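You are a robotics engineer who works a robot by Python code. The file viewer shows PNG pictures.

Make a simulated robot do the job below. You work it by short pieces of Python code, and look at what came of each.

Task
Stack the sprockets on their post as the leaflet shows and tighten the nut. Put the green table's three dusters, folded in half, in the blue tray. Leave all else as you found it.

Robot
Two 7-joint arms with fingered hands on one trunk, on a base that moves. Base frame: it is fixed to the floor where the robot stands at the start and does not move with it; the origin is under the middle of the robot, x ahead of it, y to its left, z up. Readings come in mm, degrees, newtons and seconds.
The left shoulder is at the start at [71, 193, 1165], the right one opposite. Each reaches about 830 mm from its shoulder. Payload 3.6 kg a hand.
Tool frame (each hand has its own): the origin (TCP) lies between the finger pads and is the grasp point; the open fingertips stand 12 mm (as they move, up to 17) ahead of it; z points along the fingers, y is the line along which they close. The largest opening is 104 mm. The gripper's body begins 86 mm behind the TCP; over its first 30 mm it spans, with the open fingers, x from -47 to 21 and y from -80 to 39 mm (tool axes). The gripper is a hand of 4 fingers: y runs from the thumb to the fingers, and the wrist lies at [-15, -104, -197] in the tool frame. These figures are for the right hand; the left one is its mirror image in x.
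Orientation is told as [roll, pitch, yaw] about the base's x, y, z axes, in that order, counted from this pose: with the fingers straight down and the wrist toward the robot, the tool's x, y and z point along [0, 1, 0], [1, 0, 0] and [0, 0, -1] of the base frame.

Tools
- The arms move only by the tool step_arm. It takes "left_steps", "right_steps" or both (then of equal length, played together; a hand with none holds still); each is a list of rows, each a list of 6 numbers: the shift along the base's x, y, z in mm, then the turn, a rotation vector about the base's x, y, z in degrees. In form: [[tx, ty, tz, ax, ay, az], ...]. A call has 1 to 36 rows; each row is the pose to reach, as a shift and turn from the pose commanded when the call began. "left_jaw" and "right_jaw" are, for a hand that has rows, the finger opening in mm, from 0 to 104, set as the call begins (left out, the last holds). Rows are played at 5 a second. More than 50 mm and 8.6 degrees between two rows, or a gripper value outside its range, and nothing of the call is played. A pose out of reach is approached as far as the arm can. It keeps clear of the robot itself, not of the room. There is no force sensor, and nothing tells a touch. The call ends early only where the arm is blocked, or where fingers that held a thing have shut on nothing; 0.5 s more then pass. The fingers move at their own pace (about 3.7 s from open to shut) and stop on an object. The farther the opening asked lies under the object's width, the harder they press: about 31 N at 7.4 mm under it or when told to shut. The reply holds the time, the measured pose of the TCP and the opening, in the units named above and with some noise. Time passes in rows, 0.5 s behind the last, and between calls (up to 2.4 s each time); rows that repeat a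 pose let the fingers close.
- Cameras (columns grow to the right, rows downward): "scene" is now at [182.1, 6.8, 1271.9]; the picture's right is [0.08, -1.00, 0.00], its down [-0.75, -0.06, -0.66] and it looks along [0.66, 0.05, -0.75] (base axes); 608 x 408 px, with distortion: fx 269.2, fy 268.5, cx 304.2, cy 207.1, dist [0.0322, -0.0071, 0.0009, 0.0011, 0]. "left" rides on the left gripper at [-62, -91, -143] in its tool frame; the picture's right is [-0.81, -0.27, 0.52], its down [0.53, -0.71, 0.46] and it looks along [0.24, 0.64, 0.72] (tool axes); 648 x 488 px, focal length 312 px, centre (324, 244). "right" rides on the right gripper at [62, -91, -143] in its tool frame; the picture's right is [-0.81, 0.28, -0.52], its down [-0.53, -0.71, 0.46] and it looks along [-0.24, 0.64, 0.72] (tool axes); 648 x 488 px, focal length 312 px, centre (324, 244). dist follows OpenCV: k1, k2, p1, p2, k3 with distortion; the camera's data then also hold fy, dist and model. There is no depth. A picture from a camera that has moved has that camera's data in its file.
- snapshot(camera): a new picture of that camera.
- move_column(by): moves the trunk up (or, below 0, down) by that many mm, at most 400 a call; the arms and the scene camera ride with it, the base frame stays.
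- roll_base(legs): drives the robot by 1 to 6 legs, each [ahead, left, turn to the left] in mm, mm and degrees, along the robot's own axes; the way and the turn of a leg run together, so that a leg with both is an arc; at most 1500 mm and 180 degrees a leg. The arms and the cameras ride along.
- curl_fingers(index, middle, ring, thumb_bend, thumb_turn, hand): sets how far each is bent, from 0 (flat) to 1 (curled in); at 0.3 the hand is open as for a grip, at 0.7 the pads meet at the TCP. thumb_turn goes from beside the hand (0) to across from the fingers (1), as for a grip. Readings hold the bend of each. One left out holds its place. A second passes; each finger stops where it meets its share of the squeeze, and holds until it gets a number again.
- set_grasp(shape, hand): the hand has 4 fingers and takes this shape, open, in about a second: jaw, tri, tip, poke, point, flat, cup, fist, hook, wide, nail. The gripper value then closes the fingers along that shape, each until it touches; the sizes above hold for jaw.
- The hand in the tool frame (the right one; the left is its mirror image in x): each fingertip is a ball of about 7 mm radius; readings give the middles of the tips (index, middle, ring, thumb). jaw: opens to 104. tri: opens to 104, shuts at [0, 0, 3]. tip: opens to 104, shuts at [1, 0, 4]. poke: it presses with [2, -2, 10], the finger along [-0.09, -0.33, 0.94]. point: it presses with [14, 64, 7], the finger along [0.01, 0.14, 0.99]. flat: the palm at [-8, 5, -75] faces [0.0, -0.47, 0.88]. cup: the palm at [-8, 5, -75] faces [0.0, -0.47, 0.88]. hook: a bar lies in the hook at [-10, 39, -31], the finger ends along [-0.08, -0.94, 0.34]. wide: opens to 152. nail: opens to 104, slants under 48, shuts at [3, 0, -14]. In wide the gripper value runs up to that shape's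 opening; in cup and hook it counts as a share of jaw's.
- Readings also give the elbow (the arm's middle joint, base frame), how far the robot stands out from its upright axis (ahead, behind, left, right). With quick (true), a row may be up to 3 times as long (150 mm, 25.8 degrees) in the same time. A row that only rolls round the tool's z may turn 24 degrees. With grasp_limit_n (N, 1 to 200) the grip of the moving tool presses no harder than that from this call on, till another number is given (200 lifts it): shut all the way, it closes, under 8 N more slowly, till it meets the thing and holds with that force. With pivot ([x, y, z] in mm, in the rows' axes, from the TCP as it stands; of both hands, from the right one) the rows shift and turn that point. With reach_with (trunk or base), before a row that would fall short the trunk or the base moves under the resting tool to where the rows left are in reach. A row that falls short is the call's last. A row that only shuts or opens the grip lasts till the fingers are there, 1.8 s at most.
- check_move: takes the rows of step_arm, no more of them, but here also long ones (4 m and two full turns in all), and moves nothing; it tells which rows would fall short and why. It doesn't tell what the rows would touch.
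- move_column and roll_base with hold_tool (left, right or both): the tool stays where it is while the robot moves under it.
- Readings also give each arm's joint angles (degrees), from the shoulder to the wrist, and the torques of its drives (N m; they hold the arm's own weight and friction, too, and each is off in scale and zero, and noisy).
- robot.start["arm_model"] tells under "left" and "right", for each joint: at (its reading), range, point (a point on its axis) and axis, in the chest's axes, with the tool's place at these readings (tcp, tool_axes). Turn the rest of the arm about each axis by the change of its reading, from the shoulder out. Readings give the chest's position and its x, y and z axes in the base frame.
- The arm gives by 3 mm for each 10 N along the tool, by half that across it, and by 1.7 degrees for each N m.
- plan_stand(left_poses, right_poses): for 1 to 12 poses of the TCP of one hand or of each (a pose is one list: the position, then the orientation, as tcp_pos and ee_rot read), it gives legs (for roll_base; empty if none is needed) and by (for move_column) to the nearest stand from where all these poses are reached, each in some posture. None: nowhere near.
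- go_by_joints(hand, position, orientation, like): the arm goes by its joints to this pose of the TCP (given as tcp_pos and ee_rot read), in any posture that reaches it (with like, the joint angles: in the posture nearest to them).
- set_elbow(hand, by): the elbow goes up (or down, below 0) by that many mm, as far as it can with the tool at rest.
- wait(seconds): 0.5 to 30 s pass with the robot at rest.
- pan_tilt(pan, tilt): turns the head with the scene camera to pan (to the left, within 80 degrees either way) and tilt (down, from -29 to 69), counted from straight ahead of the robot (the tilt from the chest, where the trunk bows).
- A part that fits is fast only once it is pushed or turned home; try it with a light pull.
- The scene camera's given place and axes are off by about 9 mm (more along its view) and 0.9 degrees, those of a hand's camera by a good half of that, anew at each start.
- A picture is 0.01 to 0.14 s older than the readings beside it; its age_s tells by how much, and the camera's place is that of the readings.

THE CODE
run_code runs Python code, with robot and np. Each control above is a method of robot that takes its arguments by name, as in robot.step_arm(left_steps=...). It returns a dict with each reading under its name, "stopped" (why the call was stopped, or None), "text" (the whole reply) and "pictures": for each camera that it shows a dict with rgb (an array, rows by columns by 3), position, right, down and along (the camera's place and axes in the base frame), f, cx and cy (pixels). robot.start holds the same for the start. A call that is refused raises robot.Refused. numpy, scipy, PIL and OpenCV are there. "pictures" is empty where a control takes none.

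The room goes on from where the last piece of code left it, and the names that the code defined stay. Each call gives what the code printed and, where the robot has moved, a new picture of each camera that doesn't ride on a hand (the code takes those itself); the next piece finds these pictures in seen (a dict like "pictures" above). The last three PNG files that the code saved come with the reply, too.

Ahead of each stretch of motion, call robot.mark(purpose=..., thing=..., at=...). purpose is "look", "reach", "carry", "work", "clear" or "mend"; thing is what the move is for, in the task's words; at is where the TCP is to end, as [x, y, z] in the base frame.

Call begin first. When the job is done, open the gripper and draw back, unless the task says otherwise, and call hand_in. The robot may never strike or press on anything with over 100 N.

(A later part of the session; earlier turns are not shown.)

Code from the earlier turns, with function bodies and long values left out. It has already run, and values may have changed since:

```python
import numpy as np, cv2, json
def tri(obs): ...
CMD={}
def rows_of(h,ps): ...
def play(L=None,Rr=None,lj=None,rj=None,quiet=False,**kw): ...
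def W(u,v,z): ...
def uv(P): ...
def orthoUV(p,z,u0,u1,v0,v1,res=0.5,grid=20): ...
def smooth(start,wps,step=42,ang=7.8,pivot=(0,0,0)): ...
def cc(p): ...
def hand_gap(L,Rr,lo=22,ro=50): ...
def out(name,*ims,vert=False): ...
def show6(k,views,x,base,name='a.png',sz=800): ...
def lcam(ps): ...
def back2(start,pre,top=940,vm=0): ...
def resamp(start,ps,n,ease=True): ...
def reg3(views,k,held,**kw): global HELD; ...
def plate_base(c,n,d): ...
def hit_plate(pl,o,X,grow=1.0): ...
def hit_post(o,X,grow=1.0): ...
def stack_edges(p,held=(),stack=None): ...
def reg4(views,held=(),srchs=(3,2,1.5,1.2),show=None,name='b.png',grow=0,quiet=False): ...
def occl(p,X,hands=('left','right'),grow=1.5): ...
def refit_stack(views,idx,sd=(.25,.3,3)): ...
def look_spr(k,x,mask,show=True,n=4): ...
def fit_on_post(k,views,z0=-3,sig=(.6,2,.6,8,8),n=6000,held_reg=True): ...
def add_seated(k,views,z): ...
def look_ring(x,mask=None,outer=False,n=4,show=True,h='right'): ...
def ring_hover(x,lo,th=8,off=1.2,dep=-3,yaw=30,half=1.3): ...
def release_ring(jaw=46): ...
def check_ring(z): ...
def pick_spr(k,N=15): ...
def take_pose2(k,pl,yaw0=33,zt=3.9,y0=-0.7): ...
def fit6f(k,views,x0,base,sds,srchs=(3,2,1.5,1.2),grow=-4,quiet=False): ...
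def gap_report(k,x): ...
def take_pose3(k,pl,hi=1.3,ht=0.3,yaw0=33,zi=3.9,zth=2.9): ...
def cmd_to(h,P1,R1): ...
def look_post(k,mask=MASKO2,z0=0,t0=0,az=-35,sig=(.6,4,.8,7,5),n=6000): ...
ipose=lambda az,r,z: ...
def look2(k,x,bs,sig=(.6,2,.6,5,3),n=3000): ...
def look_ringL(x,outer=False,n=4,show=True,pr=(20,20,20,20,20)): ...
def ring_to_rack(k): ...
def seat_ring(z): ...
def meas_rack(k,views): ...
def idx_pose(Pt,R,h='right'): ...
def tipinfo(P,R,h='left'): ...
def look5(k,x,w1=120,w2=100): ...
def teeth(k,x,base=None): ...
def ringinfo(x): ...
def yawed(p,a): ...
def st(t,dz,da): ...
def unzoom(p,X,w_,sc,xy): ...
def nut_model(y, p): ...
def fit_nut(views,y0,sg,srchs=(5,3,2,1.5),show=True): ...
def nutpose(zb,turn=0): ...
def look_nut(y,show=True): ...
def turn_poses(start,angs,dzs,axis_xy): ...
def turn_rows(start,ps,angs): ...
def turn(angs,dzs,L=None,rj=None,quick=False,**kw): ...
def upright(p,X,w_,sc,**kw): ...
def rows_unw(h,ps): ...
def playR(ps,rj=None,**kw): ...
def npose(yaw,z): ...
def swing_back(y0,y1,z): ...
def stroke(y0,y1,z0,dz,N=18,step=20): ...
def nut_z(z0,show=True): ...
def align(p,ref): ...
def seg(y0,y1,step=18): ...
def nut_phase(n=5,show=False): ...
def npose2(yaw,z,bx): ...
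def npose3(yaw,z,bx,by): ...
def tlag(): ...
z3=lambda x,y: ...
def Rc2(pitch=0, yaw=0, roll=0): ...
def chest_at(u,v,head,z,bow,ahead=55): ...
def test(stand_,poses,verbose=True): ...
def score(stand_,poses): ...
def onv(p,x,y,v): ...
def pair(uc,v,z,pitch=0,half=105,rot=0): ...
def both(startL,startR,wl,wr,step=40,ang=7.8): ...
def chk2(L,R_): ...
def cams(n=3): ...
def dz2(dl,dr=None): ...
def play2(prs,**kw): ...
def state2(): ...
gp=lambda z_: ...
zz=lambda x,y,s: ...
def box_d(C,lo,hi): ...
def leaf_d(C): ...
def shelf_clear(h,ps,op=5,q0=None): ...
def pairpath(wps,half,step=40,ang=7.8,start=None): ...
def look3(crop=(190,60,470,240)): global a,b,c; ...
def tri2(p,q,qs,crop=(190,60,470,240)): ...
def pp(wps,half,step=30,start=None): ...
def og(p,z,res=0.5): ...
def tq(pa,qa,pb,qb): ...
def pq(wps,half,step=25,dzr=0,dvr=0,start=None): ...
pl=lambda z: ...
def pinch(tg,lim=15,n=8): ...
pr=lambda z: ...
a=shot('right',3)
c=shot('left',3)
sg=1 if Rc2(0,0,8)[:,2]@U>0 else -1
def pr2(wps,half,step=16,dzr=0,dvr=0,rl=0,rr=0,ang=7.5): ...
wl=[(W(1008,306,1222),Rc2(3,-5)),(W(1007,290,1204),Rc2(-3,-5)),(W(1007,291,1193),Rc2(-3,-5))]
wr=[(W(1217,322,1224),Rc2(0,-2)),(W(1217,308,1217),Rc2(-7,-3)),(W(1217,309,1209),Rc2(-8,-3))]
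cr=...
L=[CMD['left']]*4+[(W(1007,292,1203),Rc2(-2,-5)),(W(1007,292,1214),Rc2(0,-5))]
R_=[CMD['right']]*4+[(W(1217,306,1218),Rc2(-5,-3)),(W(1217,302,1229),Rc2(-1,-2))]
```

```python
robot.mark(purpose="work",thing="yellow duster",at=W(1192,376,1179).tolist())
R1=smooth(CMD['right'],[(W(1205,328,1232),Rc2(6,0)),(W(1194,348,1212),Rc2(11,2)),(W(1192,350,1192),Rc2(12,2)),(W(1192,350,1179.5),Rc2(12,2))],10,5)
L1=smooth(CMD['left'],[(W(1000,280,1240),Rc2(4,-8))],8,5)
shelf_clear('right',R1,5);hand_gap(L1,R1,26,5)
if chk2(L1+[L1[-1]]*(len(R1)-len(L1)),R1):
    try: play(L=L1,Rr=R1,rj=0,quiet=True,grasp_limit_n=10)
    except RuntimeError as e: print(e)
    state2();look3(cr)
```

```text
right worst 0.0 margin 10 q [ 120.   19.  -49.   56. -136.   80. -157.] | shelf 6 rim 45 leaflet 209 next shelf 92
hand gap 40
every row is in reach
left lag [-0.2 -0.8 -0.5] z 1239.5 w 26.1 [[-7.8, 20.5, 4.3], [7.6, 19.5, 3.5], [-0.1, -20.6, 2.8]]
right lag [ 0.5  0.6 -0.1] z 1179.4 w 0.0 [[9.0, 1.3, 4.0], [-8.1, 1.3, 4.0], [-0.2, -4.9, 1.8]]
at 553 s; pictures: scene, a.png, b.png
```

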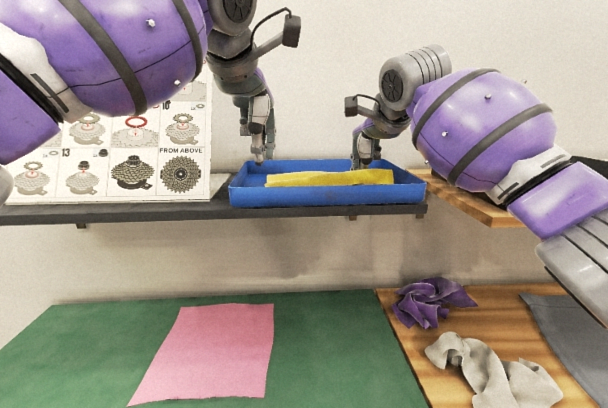

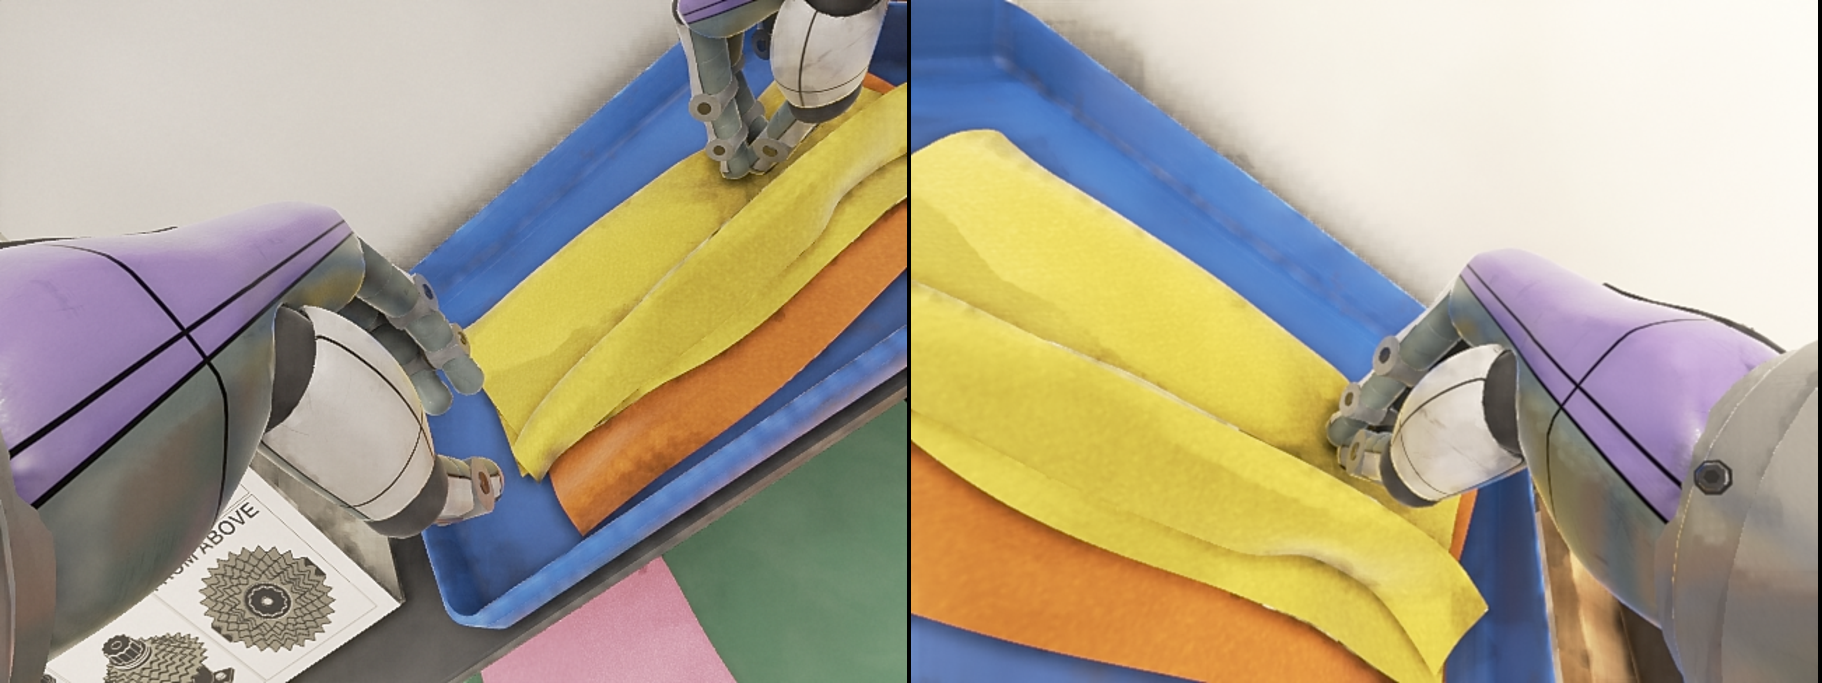

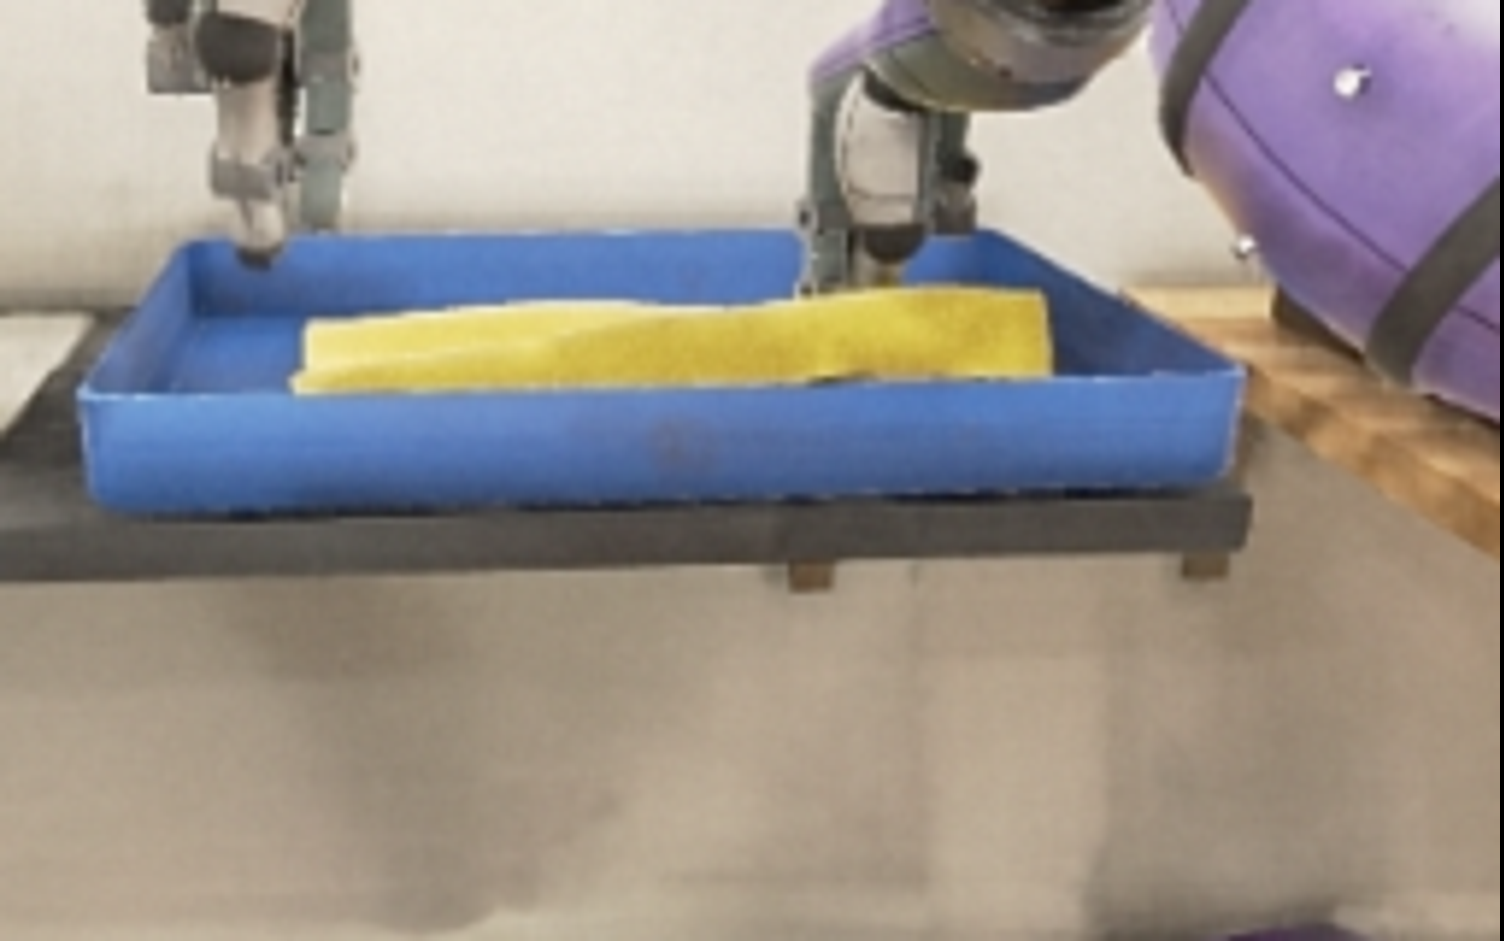

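```python
R1=[(W(1192,350+d,1180),Rc2(12+d*.1,2)) for d in (5,11,17,22)]
shelf_clear('right',R1,5)
try: play(Rr=R1,quiet=True)
except RuntimeError as e: print(e)
state2();look3(cr)
```

```text
right worst 0.1 margin 13 q [ 122.   17.  -50.   49. -136.   74. -159.] | shelf 7 rim 45 leaflet 204 next shelf 88
left lag [-0.1 -0.8 -0.6] z 1239.4 w 26.1 [[-7.8, 20.5, 4.3], [7.6, 19.5, 3.5], [-0.1, -20.6, 2.8]]
right lag [-0.2 -0.  -0.3] z 1179.7 w 0.0 [[7.7, 1.2, 4.0], [-8.0, -0.9, 4.1], [-0.2, -4.9, 1.8]]
at 554 s; pictures: scene, a.png, b.png
```

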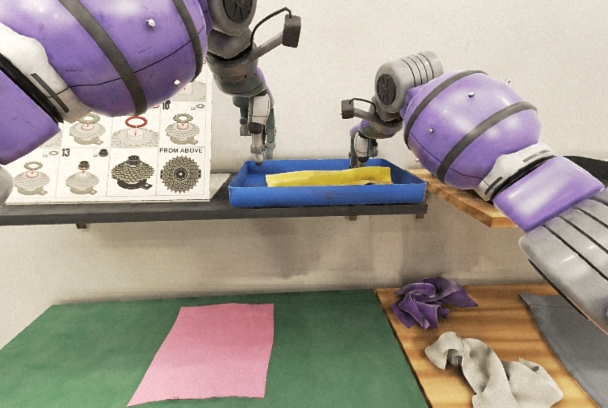

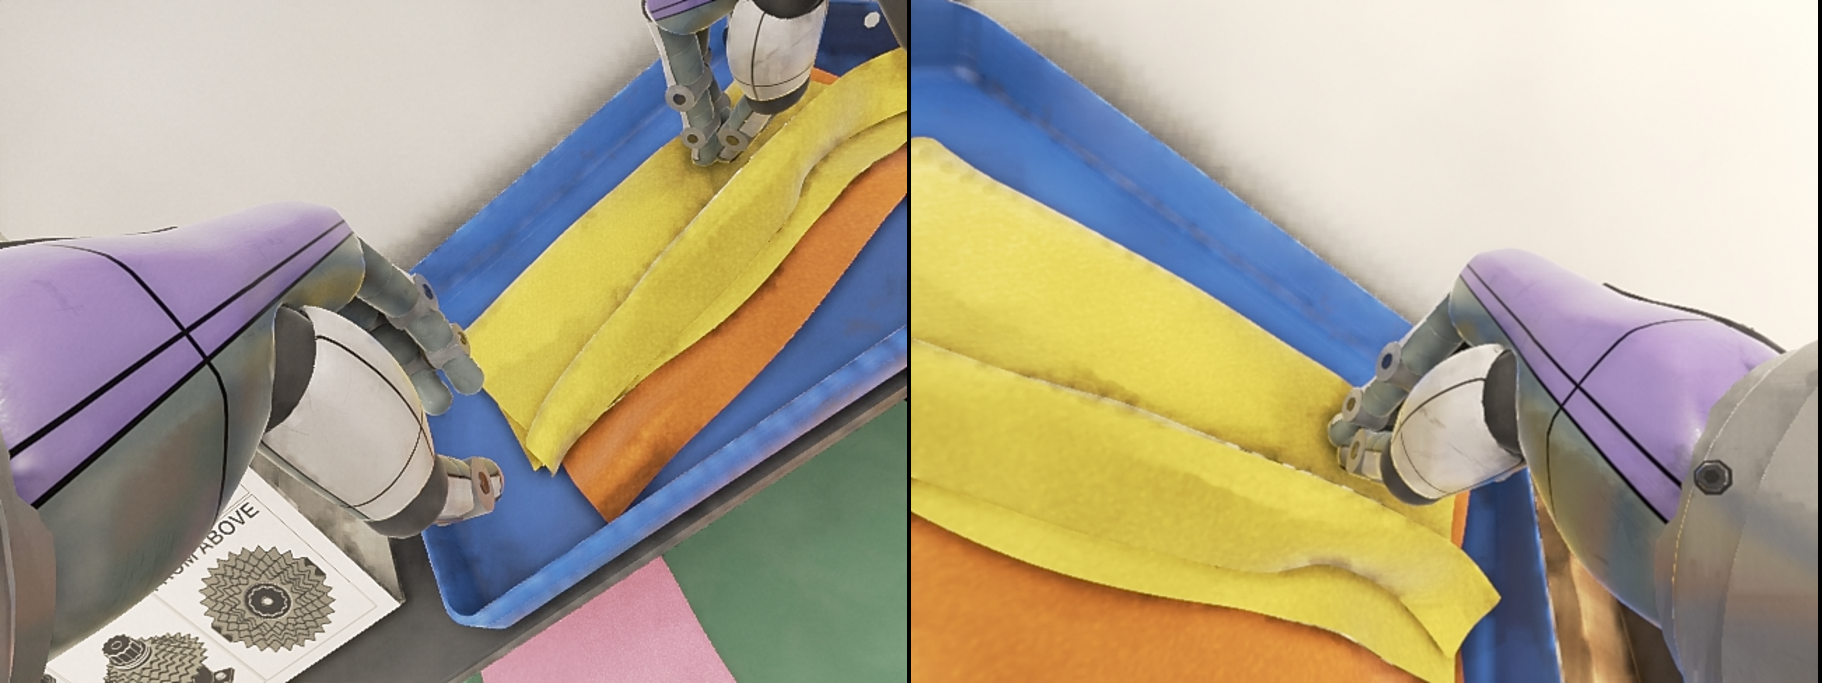

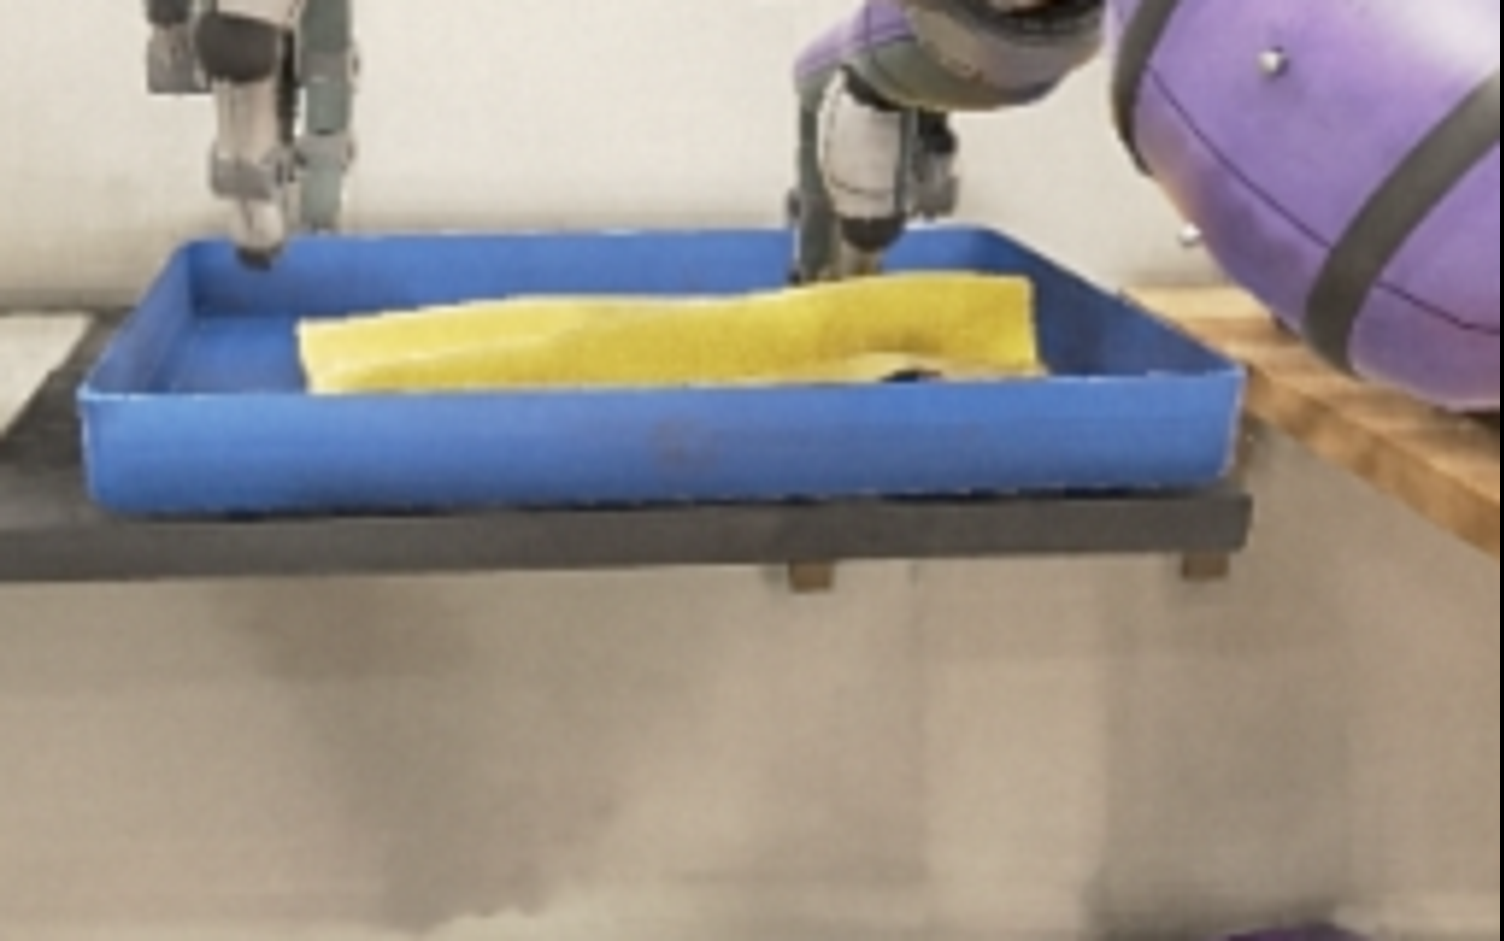

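```python
def edge3(pa,qa,pb,poly):
    # point qa in picture pa; the same edge runs along poly in picture pb
    best=None
    for (x0,y0),(x1,y1) in zip(poly[:-1],poly[1:]):
        for t in np.linspace(0,1,25):
            X_,e_=tri([(cc(pa),)+zz(*qa,1.4),(cc(pb),)+zz(x0+(x1-x0)*t,y0+(y1-y0)*t,1.4)])
            if best is None or e_[0]<best[0]: best=(e_[0],X_)
    return uv(best[1]).round(0),best[0]
print('arch of hem',tq(c,zz(812,167,1.4),a,zz(1335-911,562,1.4)) is None)
print('crest end',tq(c,zz(893,48,1.4),a,zz(1500-911,599,1.4)) is None)
print('foot meets',tq(c,zz(797,207,1.4),a,zz(1280-911,571,1.4)) is None)
out('a.png',orthoUV(cc(c),1176,940,1290,215,470,0.4,20),orthoUV(cc(a),1176,940,1290,215,470,0.4,20))
out('b.png',orthoUV(cc(c),1198,940,1290,215,470,0.4,20),orthoUV(cc(a),1198,940,1290,215,470,0.4,20))
```

```text
[1192.9  318.1 1180.1] [0.9, 0.9]
arch of hem False
[1230.2  315.8 1211.8] [1.6, 1.6]
crest end False
[1180.8  314.  1167.1] [0.9, 0.9]
foot meets False
at 554 s; pictures: a.png, b.png
```

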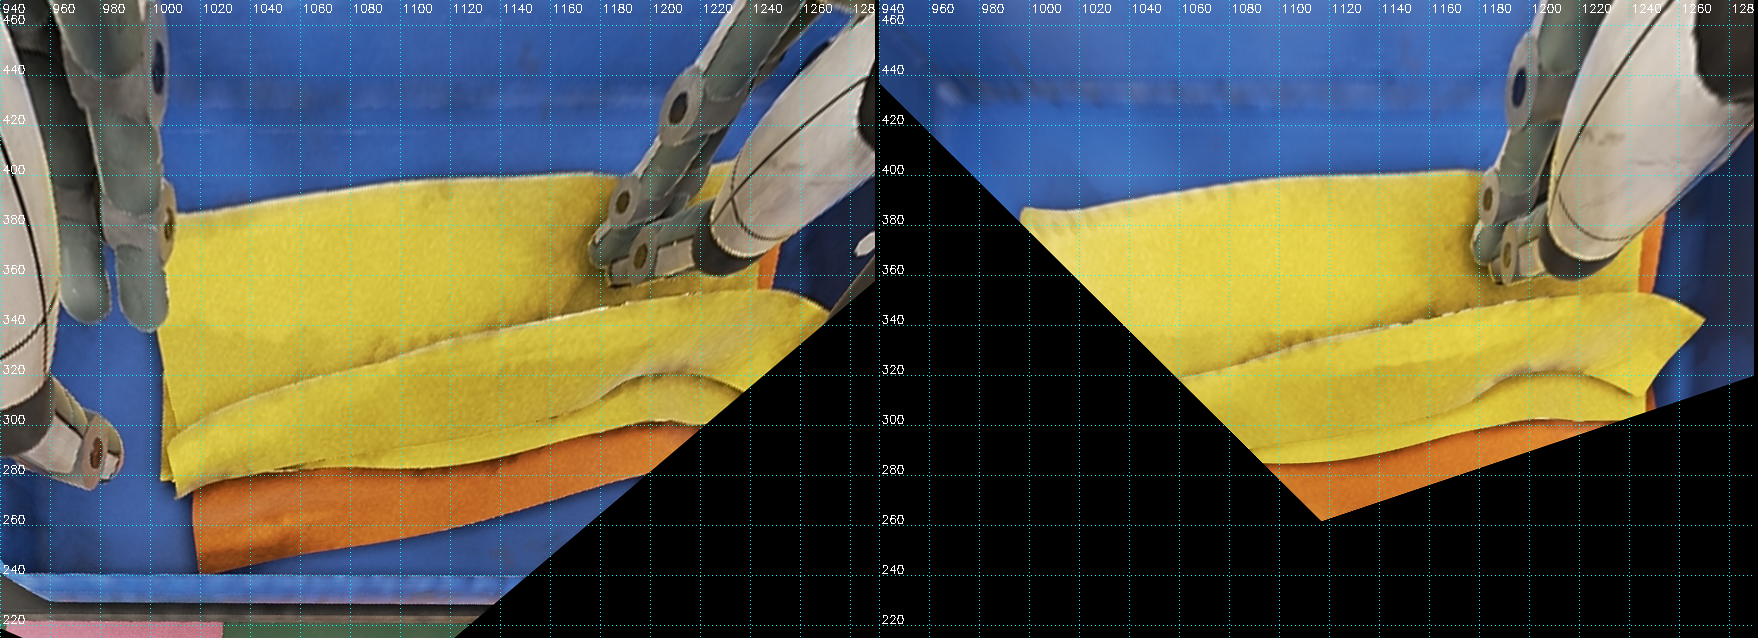

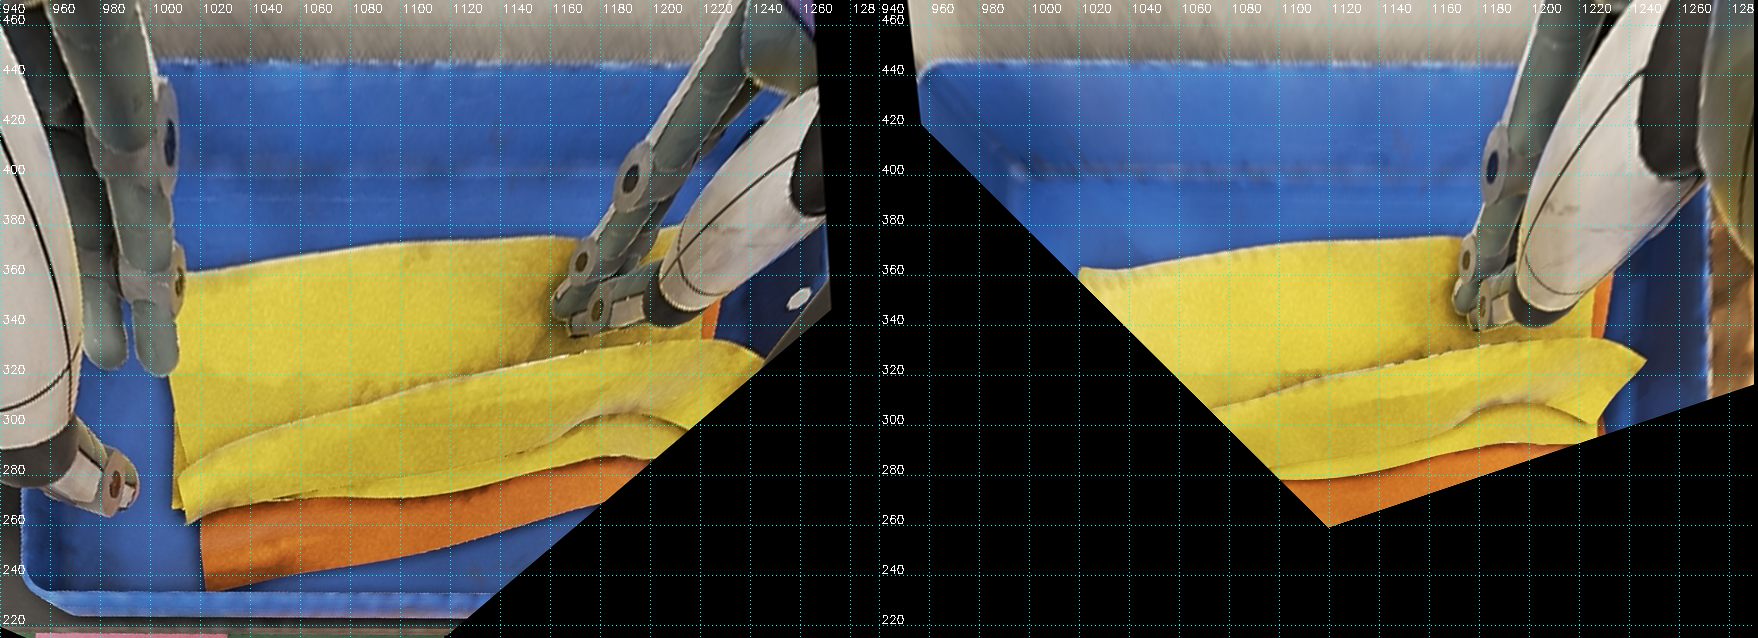

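```python
robot.mark(purpose="work",thing="yellow duster",at=W(1180,343,1179).tolist())
Rr_=Rc2(2,4)
R1=smooth(CMD['right'],[(W(1190,368,1200),Rc2(13,2)),(W(1184,350,1222),Rc2(9,3)),(W(1180,341,1212),Rc2(4,4)),(W(1180,343,1195),Rr_),(W(1180,343,1179),Rr_)],9,5);print(len(R1))
shelf_clear('right',R1,30);hand_gap([CMD['left']],R1,26,30)
t_=robot.check_move(right_steps=rows_of('right',R1))['text'];print(t_[:200])
if 'every row' in t_:
    play(Rr=R1[:3],quiet=True);play(Rr=R1[3:],rj=28,quiet=True);state2();look3(cr)
```

```text
11
right worst 0.0 margin 3 q [ 128.   11.  -50.   36. -131.   83. -166.] | shelf 7 rim 41 leaflet 197 next shelf 94
hand gap 48
every row is in reach
right fingertips at the last pose, as now bent (base frame): [[1209.0, 178.0, 1173.0], [1225.0, 176.0, 1173.0], [1241.0, 168.0, 1243.0], [1216.0, 172.0, 1175.0]]
left lag [-0.2 -1.2 -0.4] z 1239.6 w 26.1 [[-7.8, 20.5, 4.3], [7.6, 19.5, 3.5], [-0.1, -20.6, 2.8]]
right lag [-0.4  0.   1.7] z 1180.7 w 27.3 [[8.8, 20.9, 3.6], [-9.3, 20.8, 4.5], [0.3, -20.4, 2.8]]
at 557 s; pictures: scene, a.png, b.png
```

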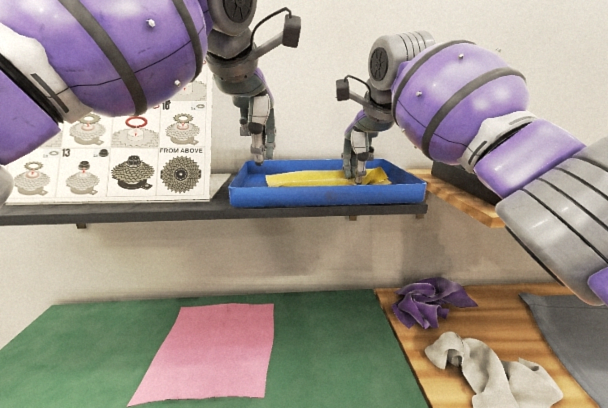

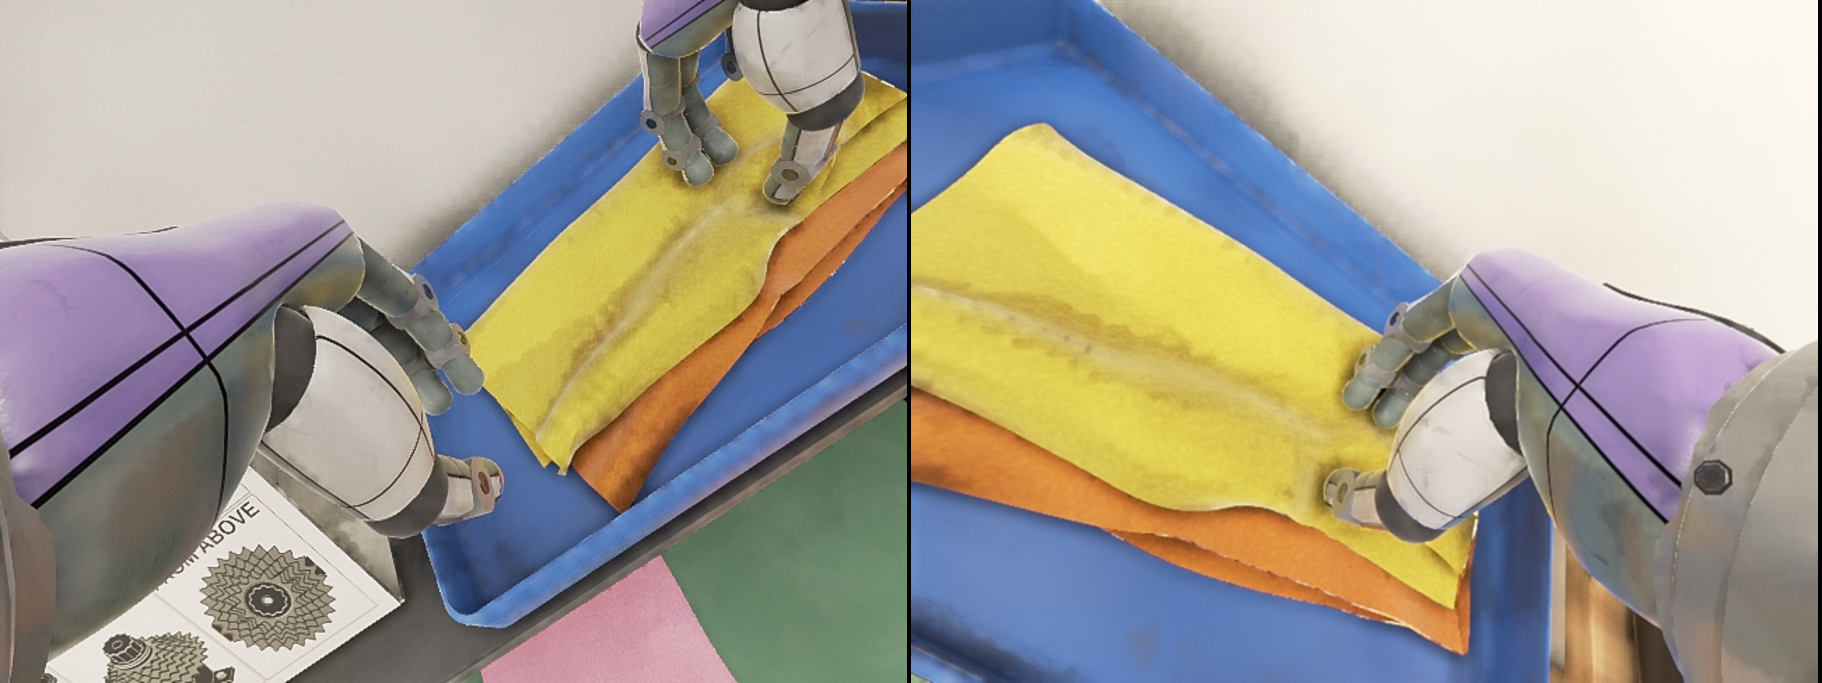

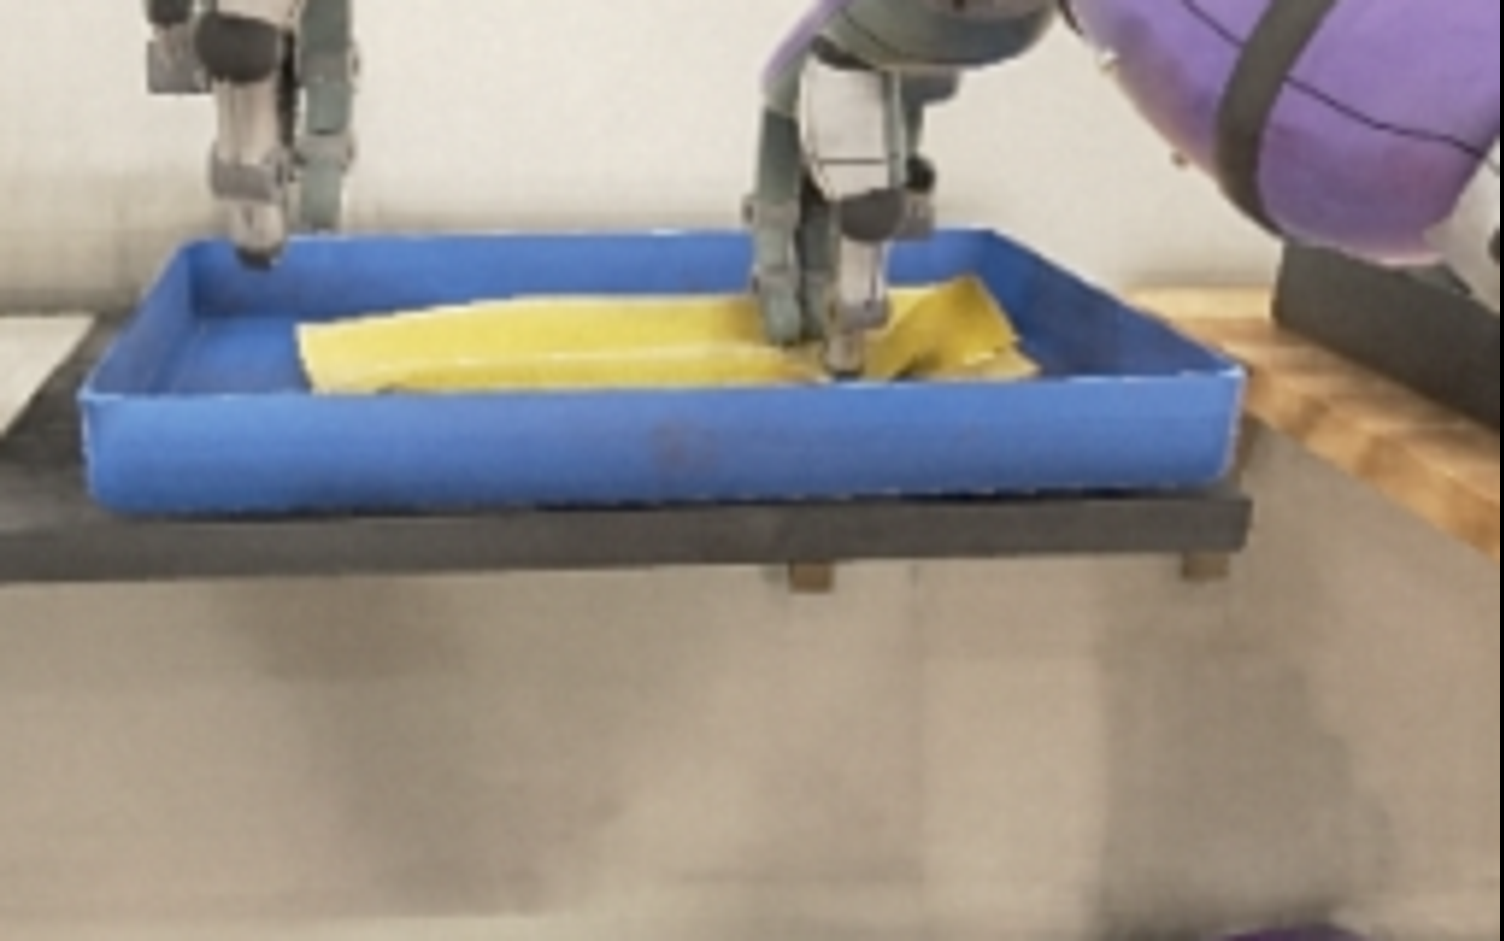

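```python
robot.mark(purpose="work",thing="yellow duster",at=W(1222,345,1218).tolist())
R1=smooth(CMD['right'],[(W(1182,343,1200),Rc2(4,3)),(W(1200,342,1218),Rc2(7,1)),(W(1222,342,1220),Rc2(7,0))],12,5);print(len(R1))
shelf_clear('right',R1,30)
t_=robot.check_move(right_steps=rows_of('right',R1))['text'];print(t_[:200])
if 'every row' in t_:
    play(Rr=R1,quiet=True);state2();look3(cr)
    out('c.png',orthoUV(cc(c),1176,940,1290,215,470,0.4,20),orthoUV(cc(a),1176,940,1290,215,470,0.4,20))
```

```text
6
right worst 0.1 margin 6 q [ 130.   16.  -51.   41. -131.   83. -164.] | shelf 18 rim 37 leaflet 198 next shelf 84
every row is in reach
right fingertips at the last pose, as now bent (base frame): [[1252.0, 192.0, 1217.0], [1270.0, 189.0, 1217.0], [1281.0, 152.0, 1272.0], [1255.0, 149.0, 1213.0]]
left lag [ 0.  -0.5 -0.7] z 1239.3 w 26.1 [[-7.8, 20.5, 4.3], [7.6, 19.5, 3.5], [-0.1, -20.6, 2.8]]
right lag [ 1.2  1.4 -1.7] z 1218.3 w 27.7 [[8.8, 20.9, 3.6], [-9.3, 20.8, 4.5], [0.3, -21.6, 3.4]]
at 559 s; pictures: scene, a.png, b.png, c.png
```

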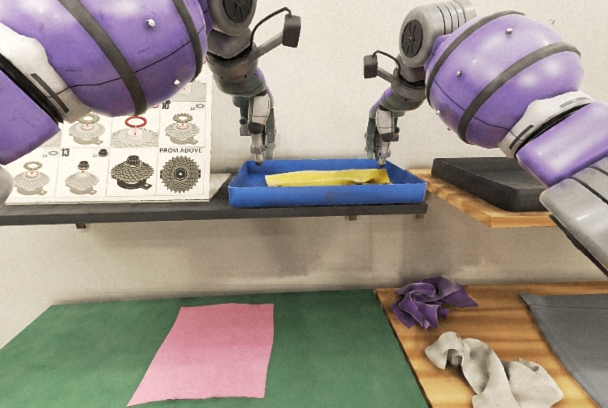

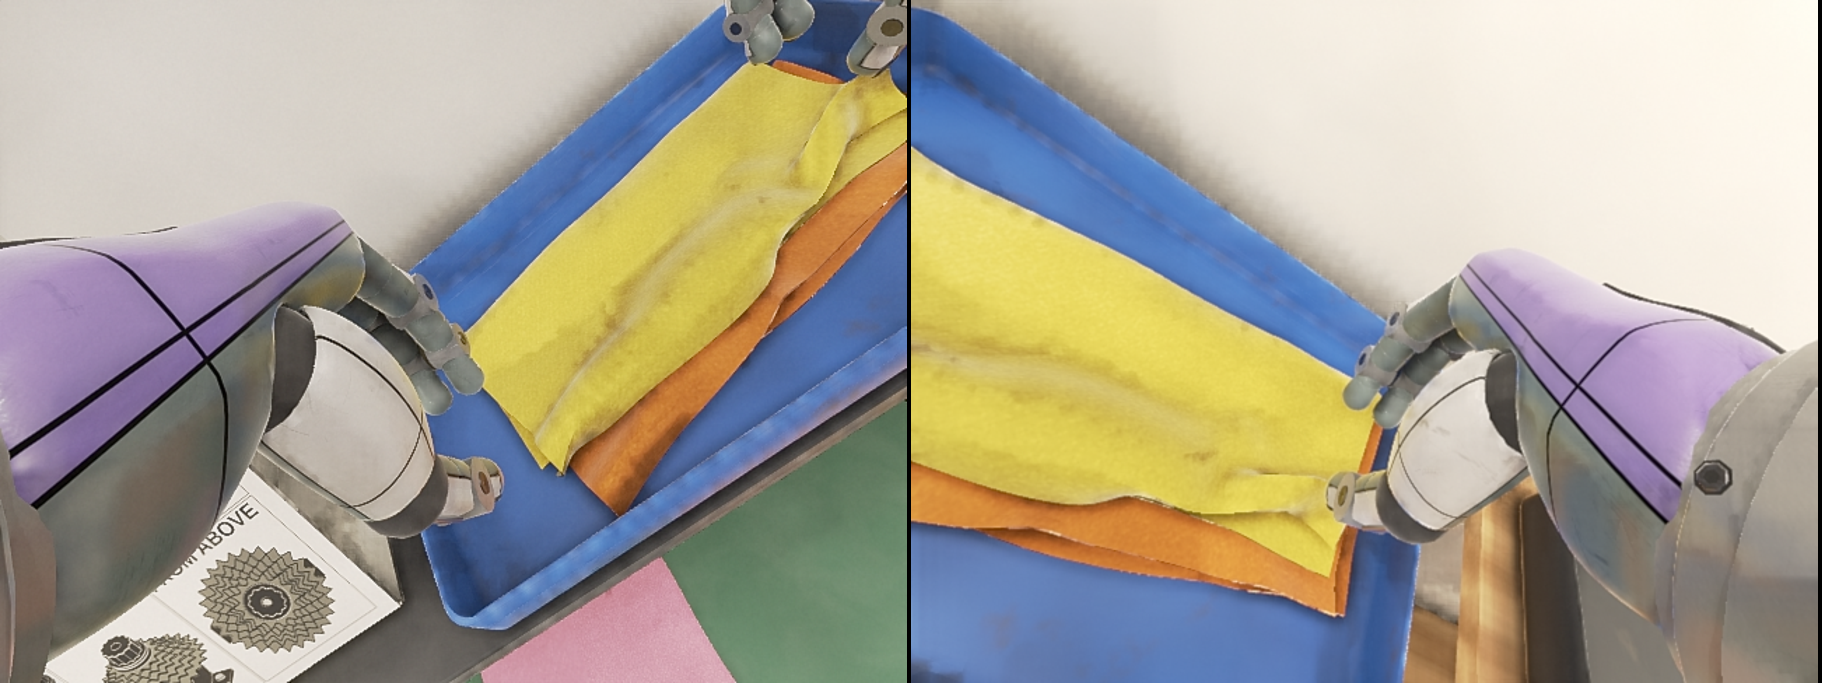

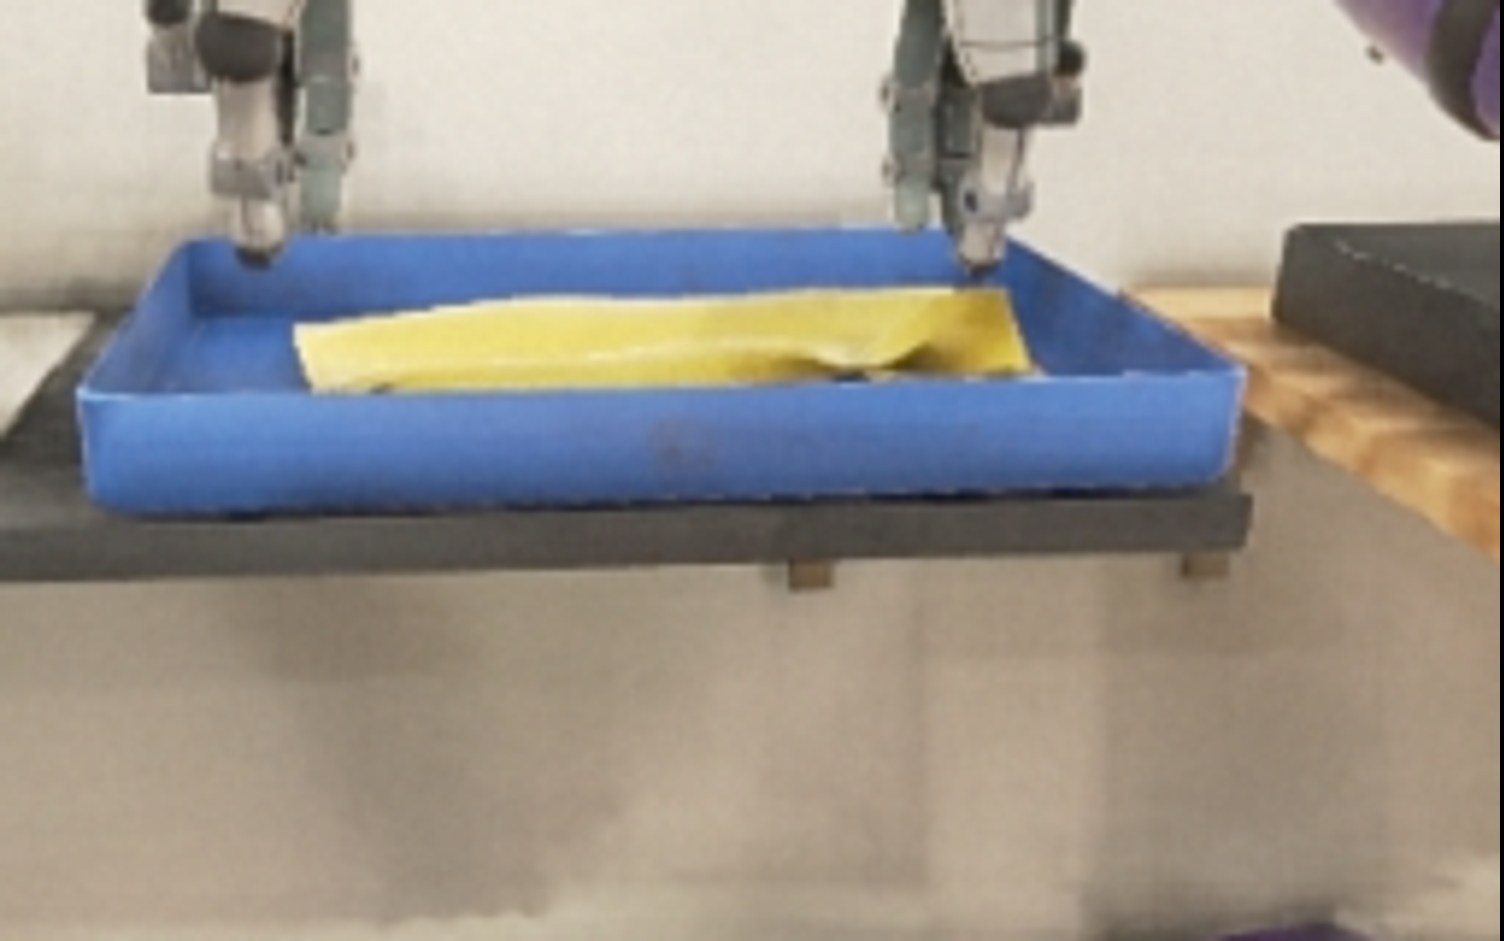

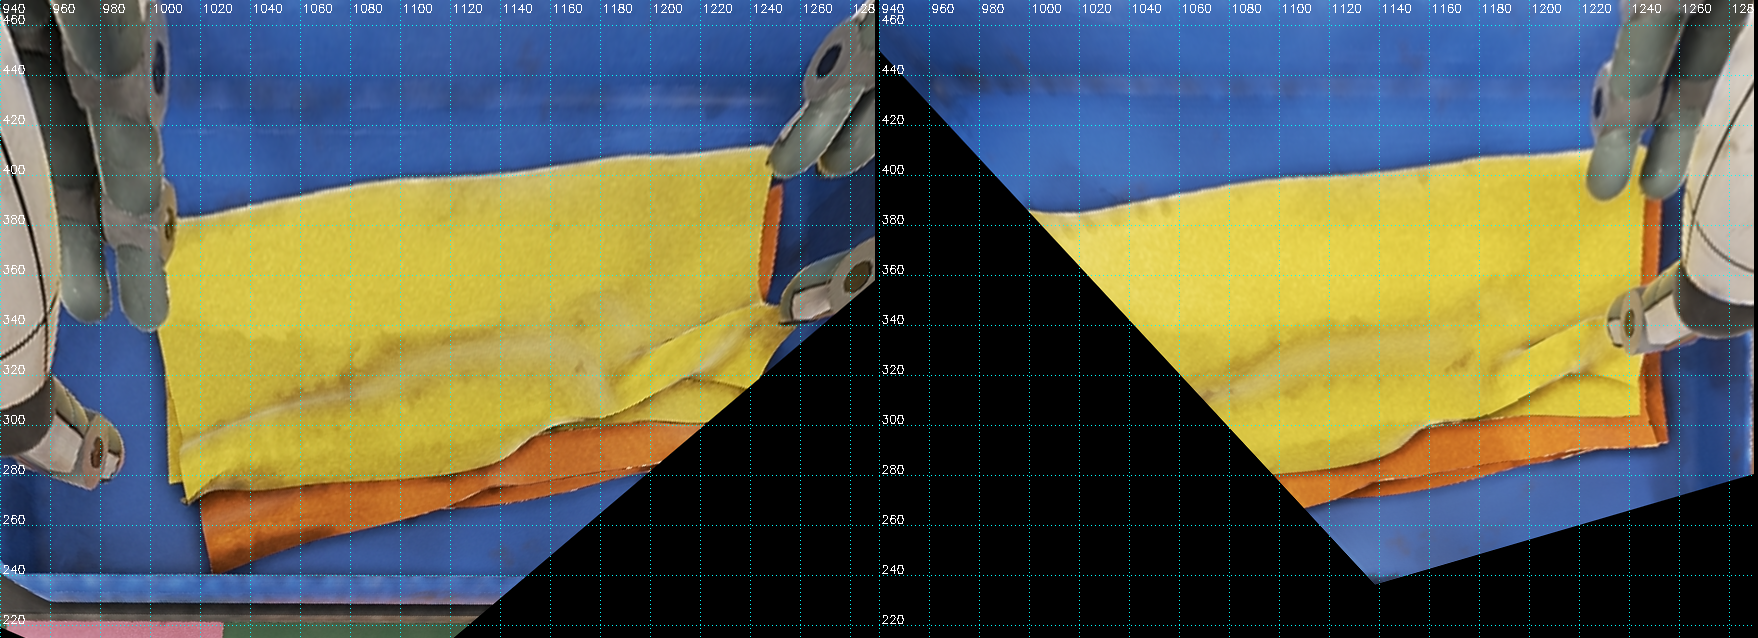

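```python
R1=smooth(CMD['right'],[(W(1225,343,1200),Rc2(5,0)),(W(1226,343,1181),Rc2(3,0))],9,5)
R1=R1+[R1[-1]]+smooth(R1[-1],[(W(1225,340,1205),Rc2(5,0)),(W(1220,315,1235),Rc2(6,0)),(W(1212,280,1242),Rc2(5,0))],18,5)
shelf_clear('right',R1,30);hand_gap([CMD['left']],R1,26,30)
t_=robot.check_move(right_steps=rows_of('right',R1))['text'];print(t_[:200])
if 'every row' in t_:
    play(Rr=R1,quiet=True);state2();look3(cr)
    out('c.png',orthoUV(cc(c),1176,940,1290,215,470,0.4,20),orthoUV(cc(a),1176,940,1290,215,470,0.4,20))
```

```text
right worst 0.0 margin 8 q [ 129.   23.  -50.   62. -128.   97. -154.] | shelf 9 rim 19 leaflet 235 next shelf 67
hand gap 47
every row is in reach
right fingertips at the last pose, as now bent (base frame): [[1234.0, 132.0, 1238.0], [1252.0, 129.0, 1238.0], [1263.0, 94.0, 1294.0], [1237.0, 88.0, 1235.0]]
left lag [-0.1 -0.5 -0.7] z 1239.3 w 26.1 [[-7.8, 20.5, 4.3], [7.6, 19.5, 3.5], [-0.1, -20.6, 2.8]]
right lag [ 0.6  0.6 -2.2] z 1239.8 w 28.1 [[8.8, 20.9, 3.6], [-9.3, 20.8, 4.5], [0.3, -21.6, 3.4]]
at 561 s; pictures: scene, a.png, b.png, c.png
```

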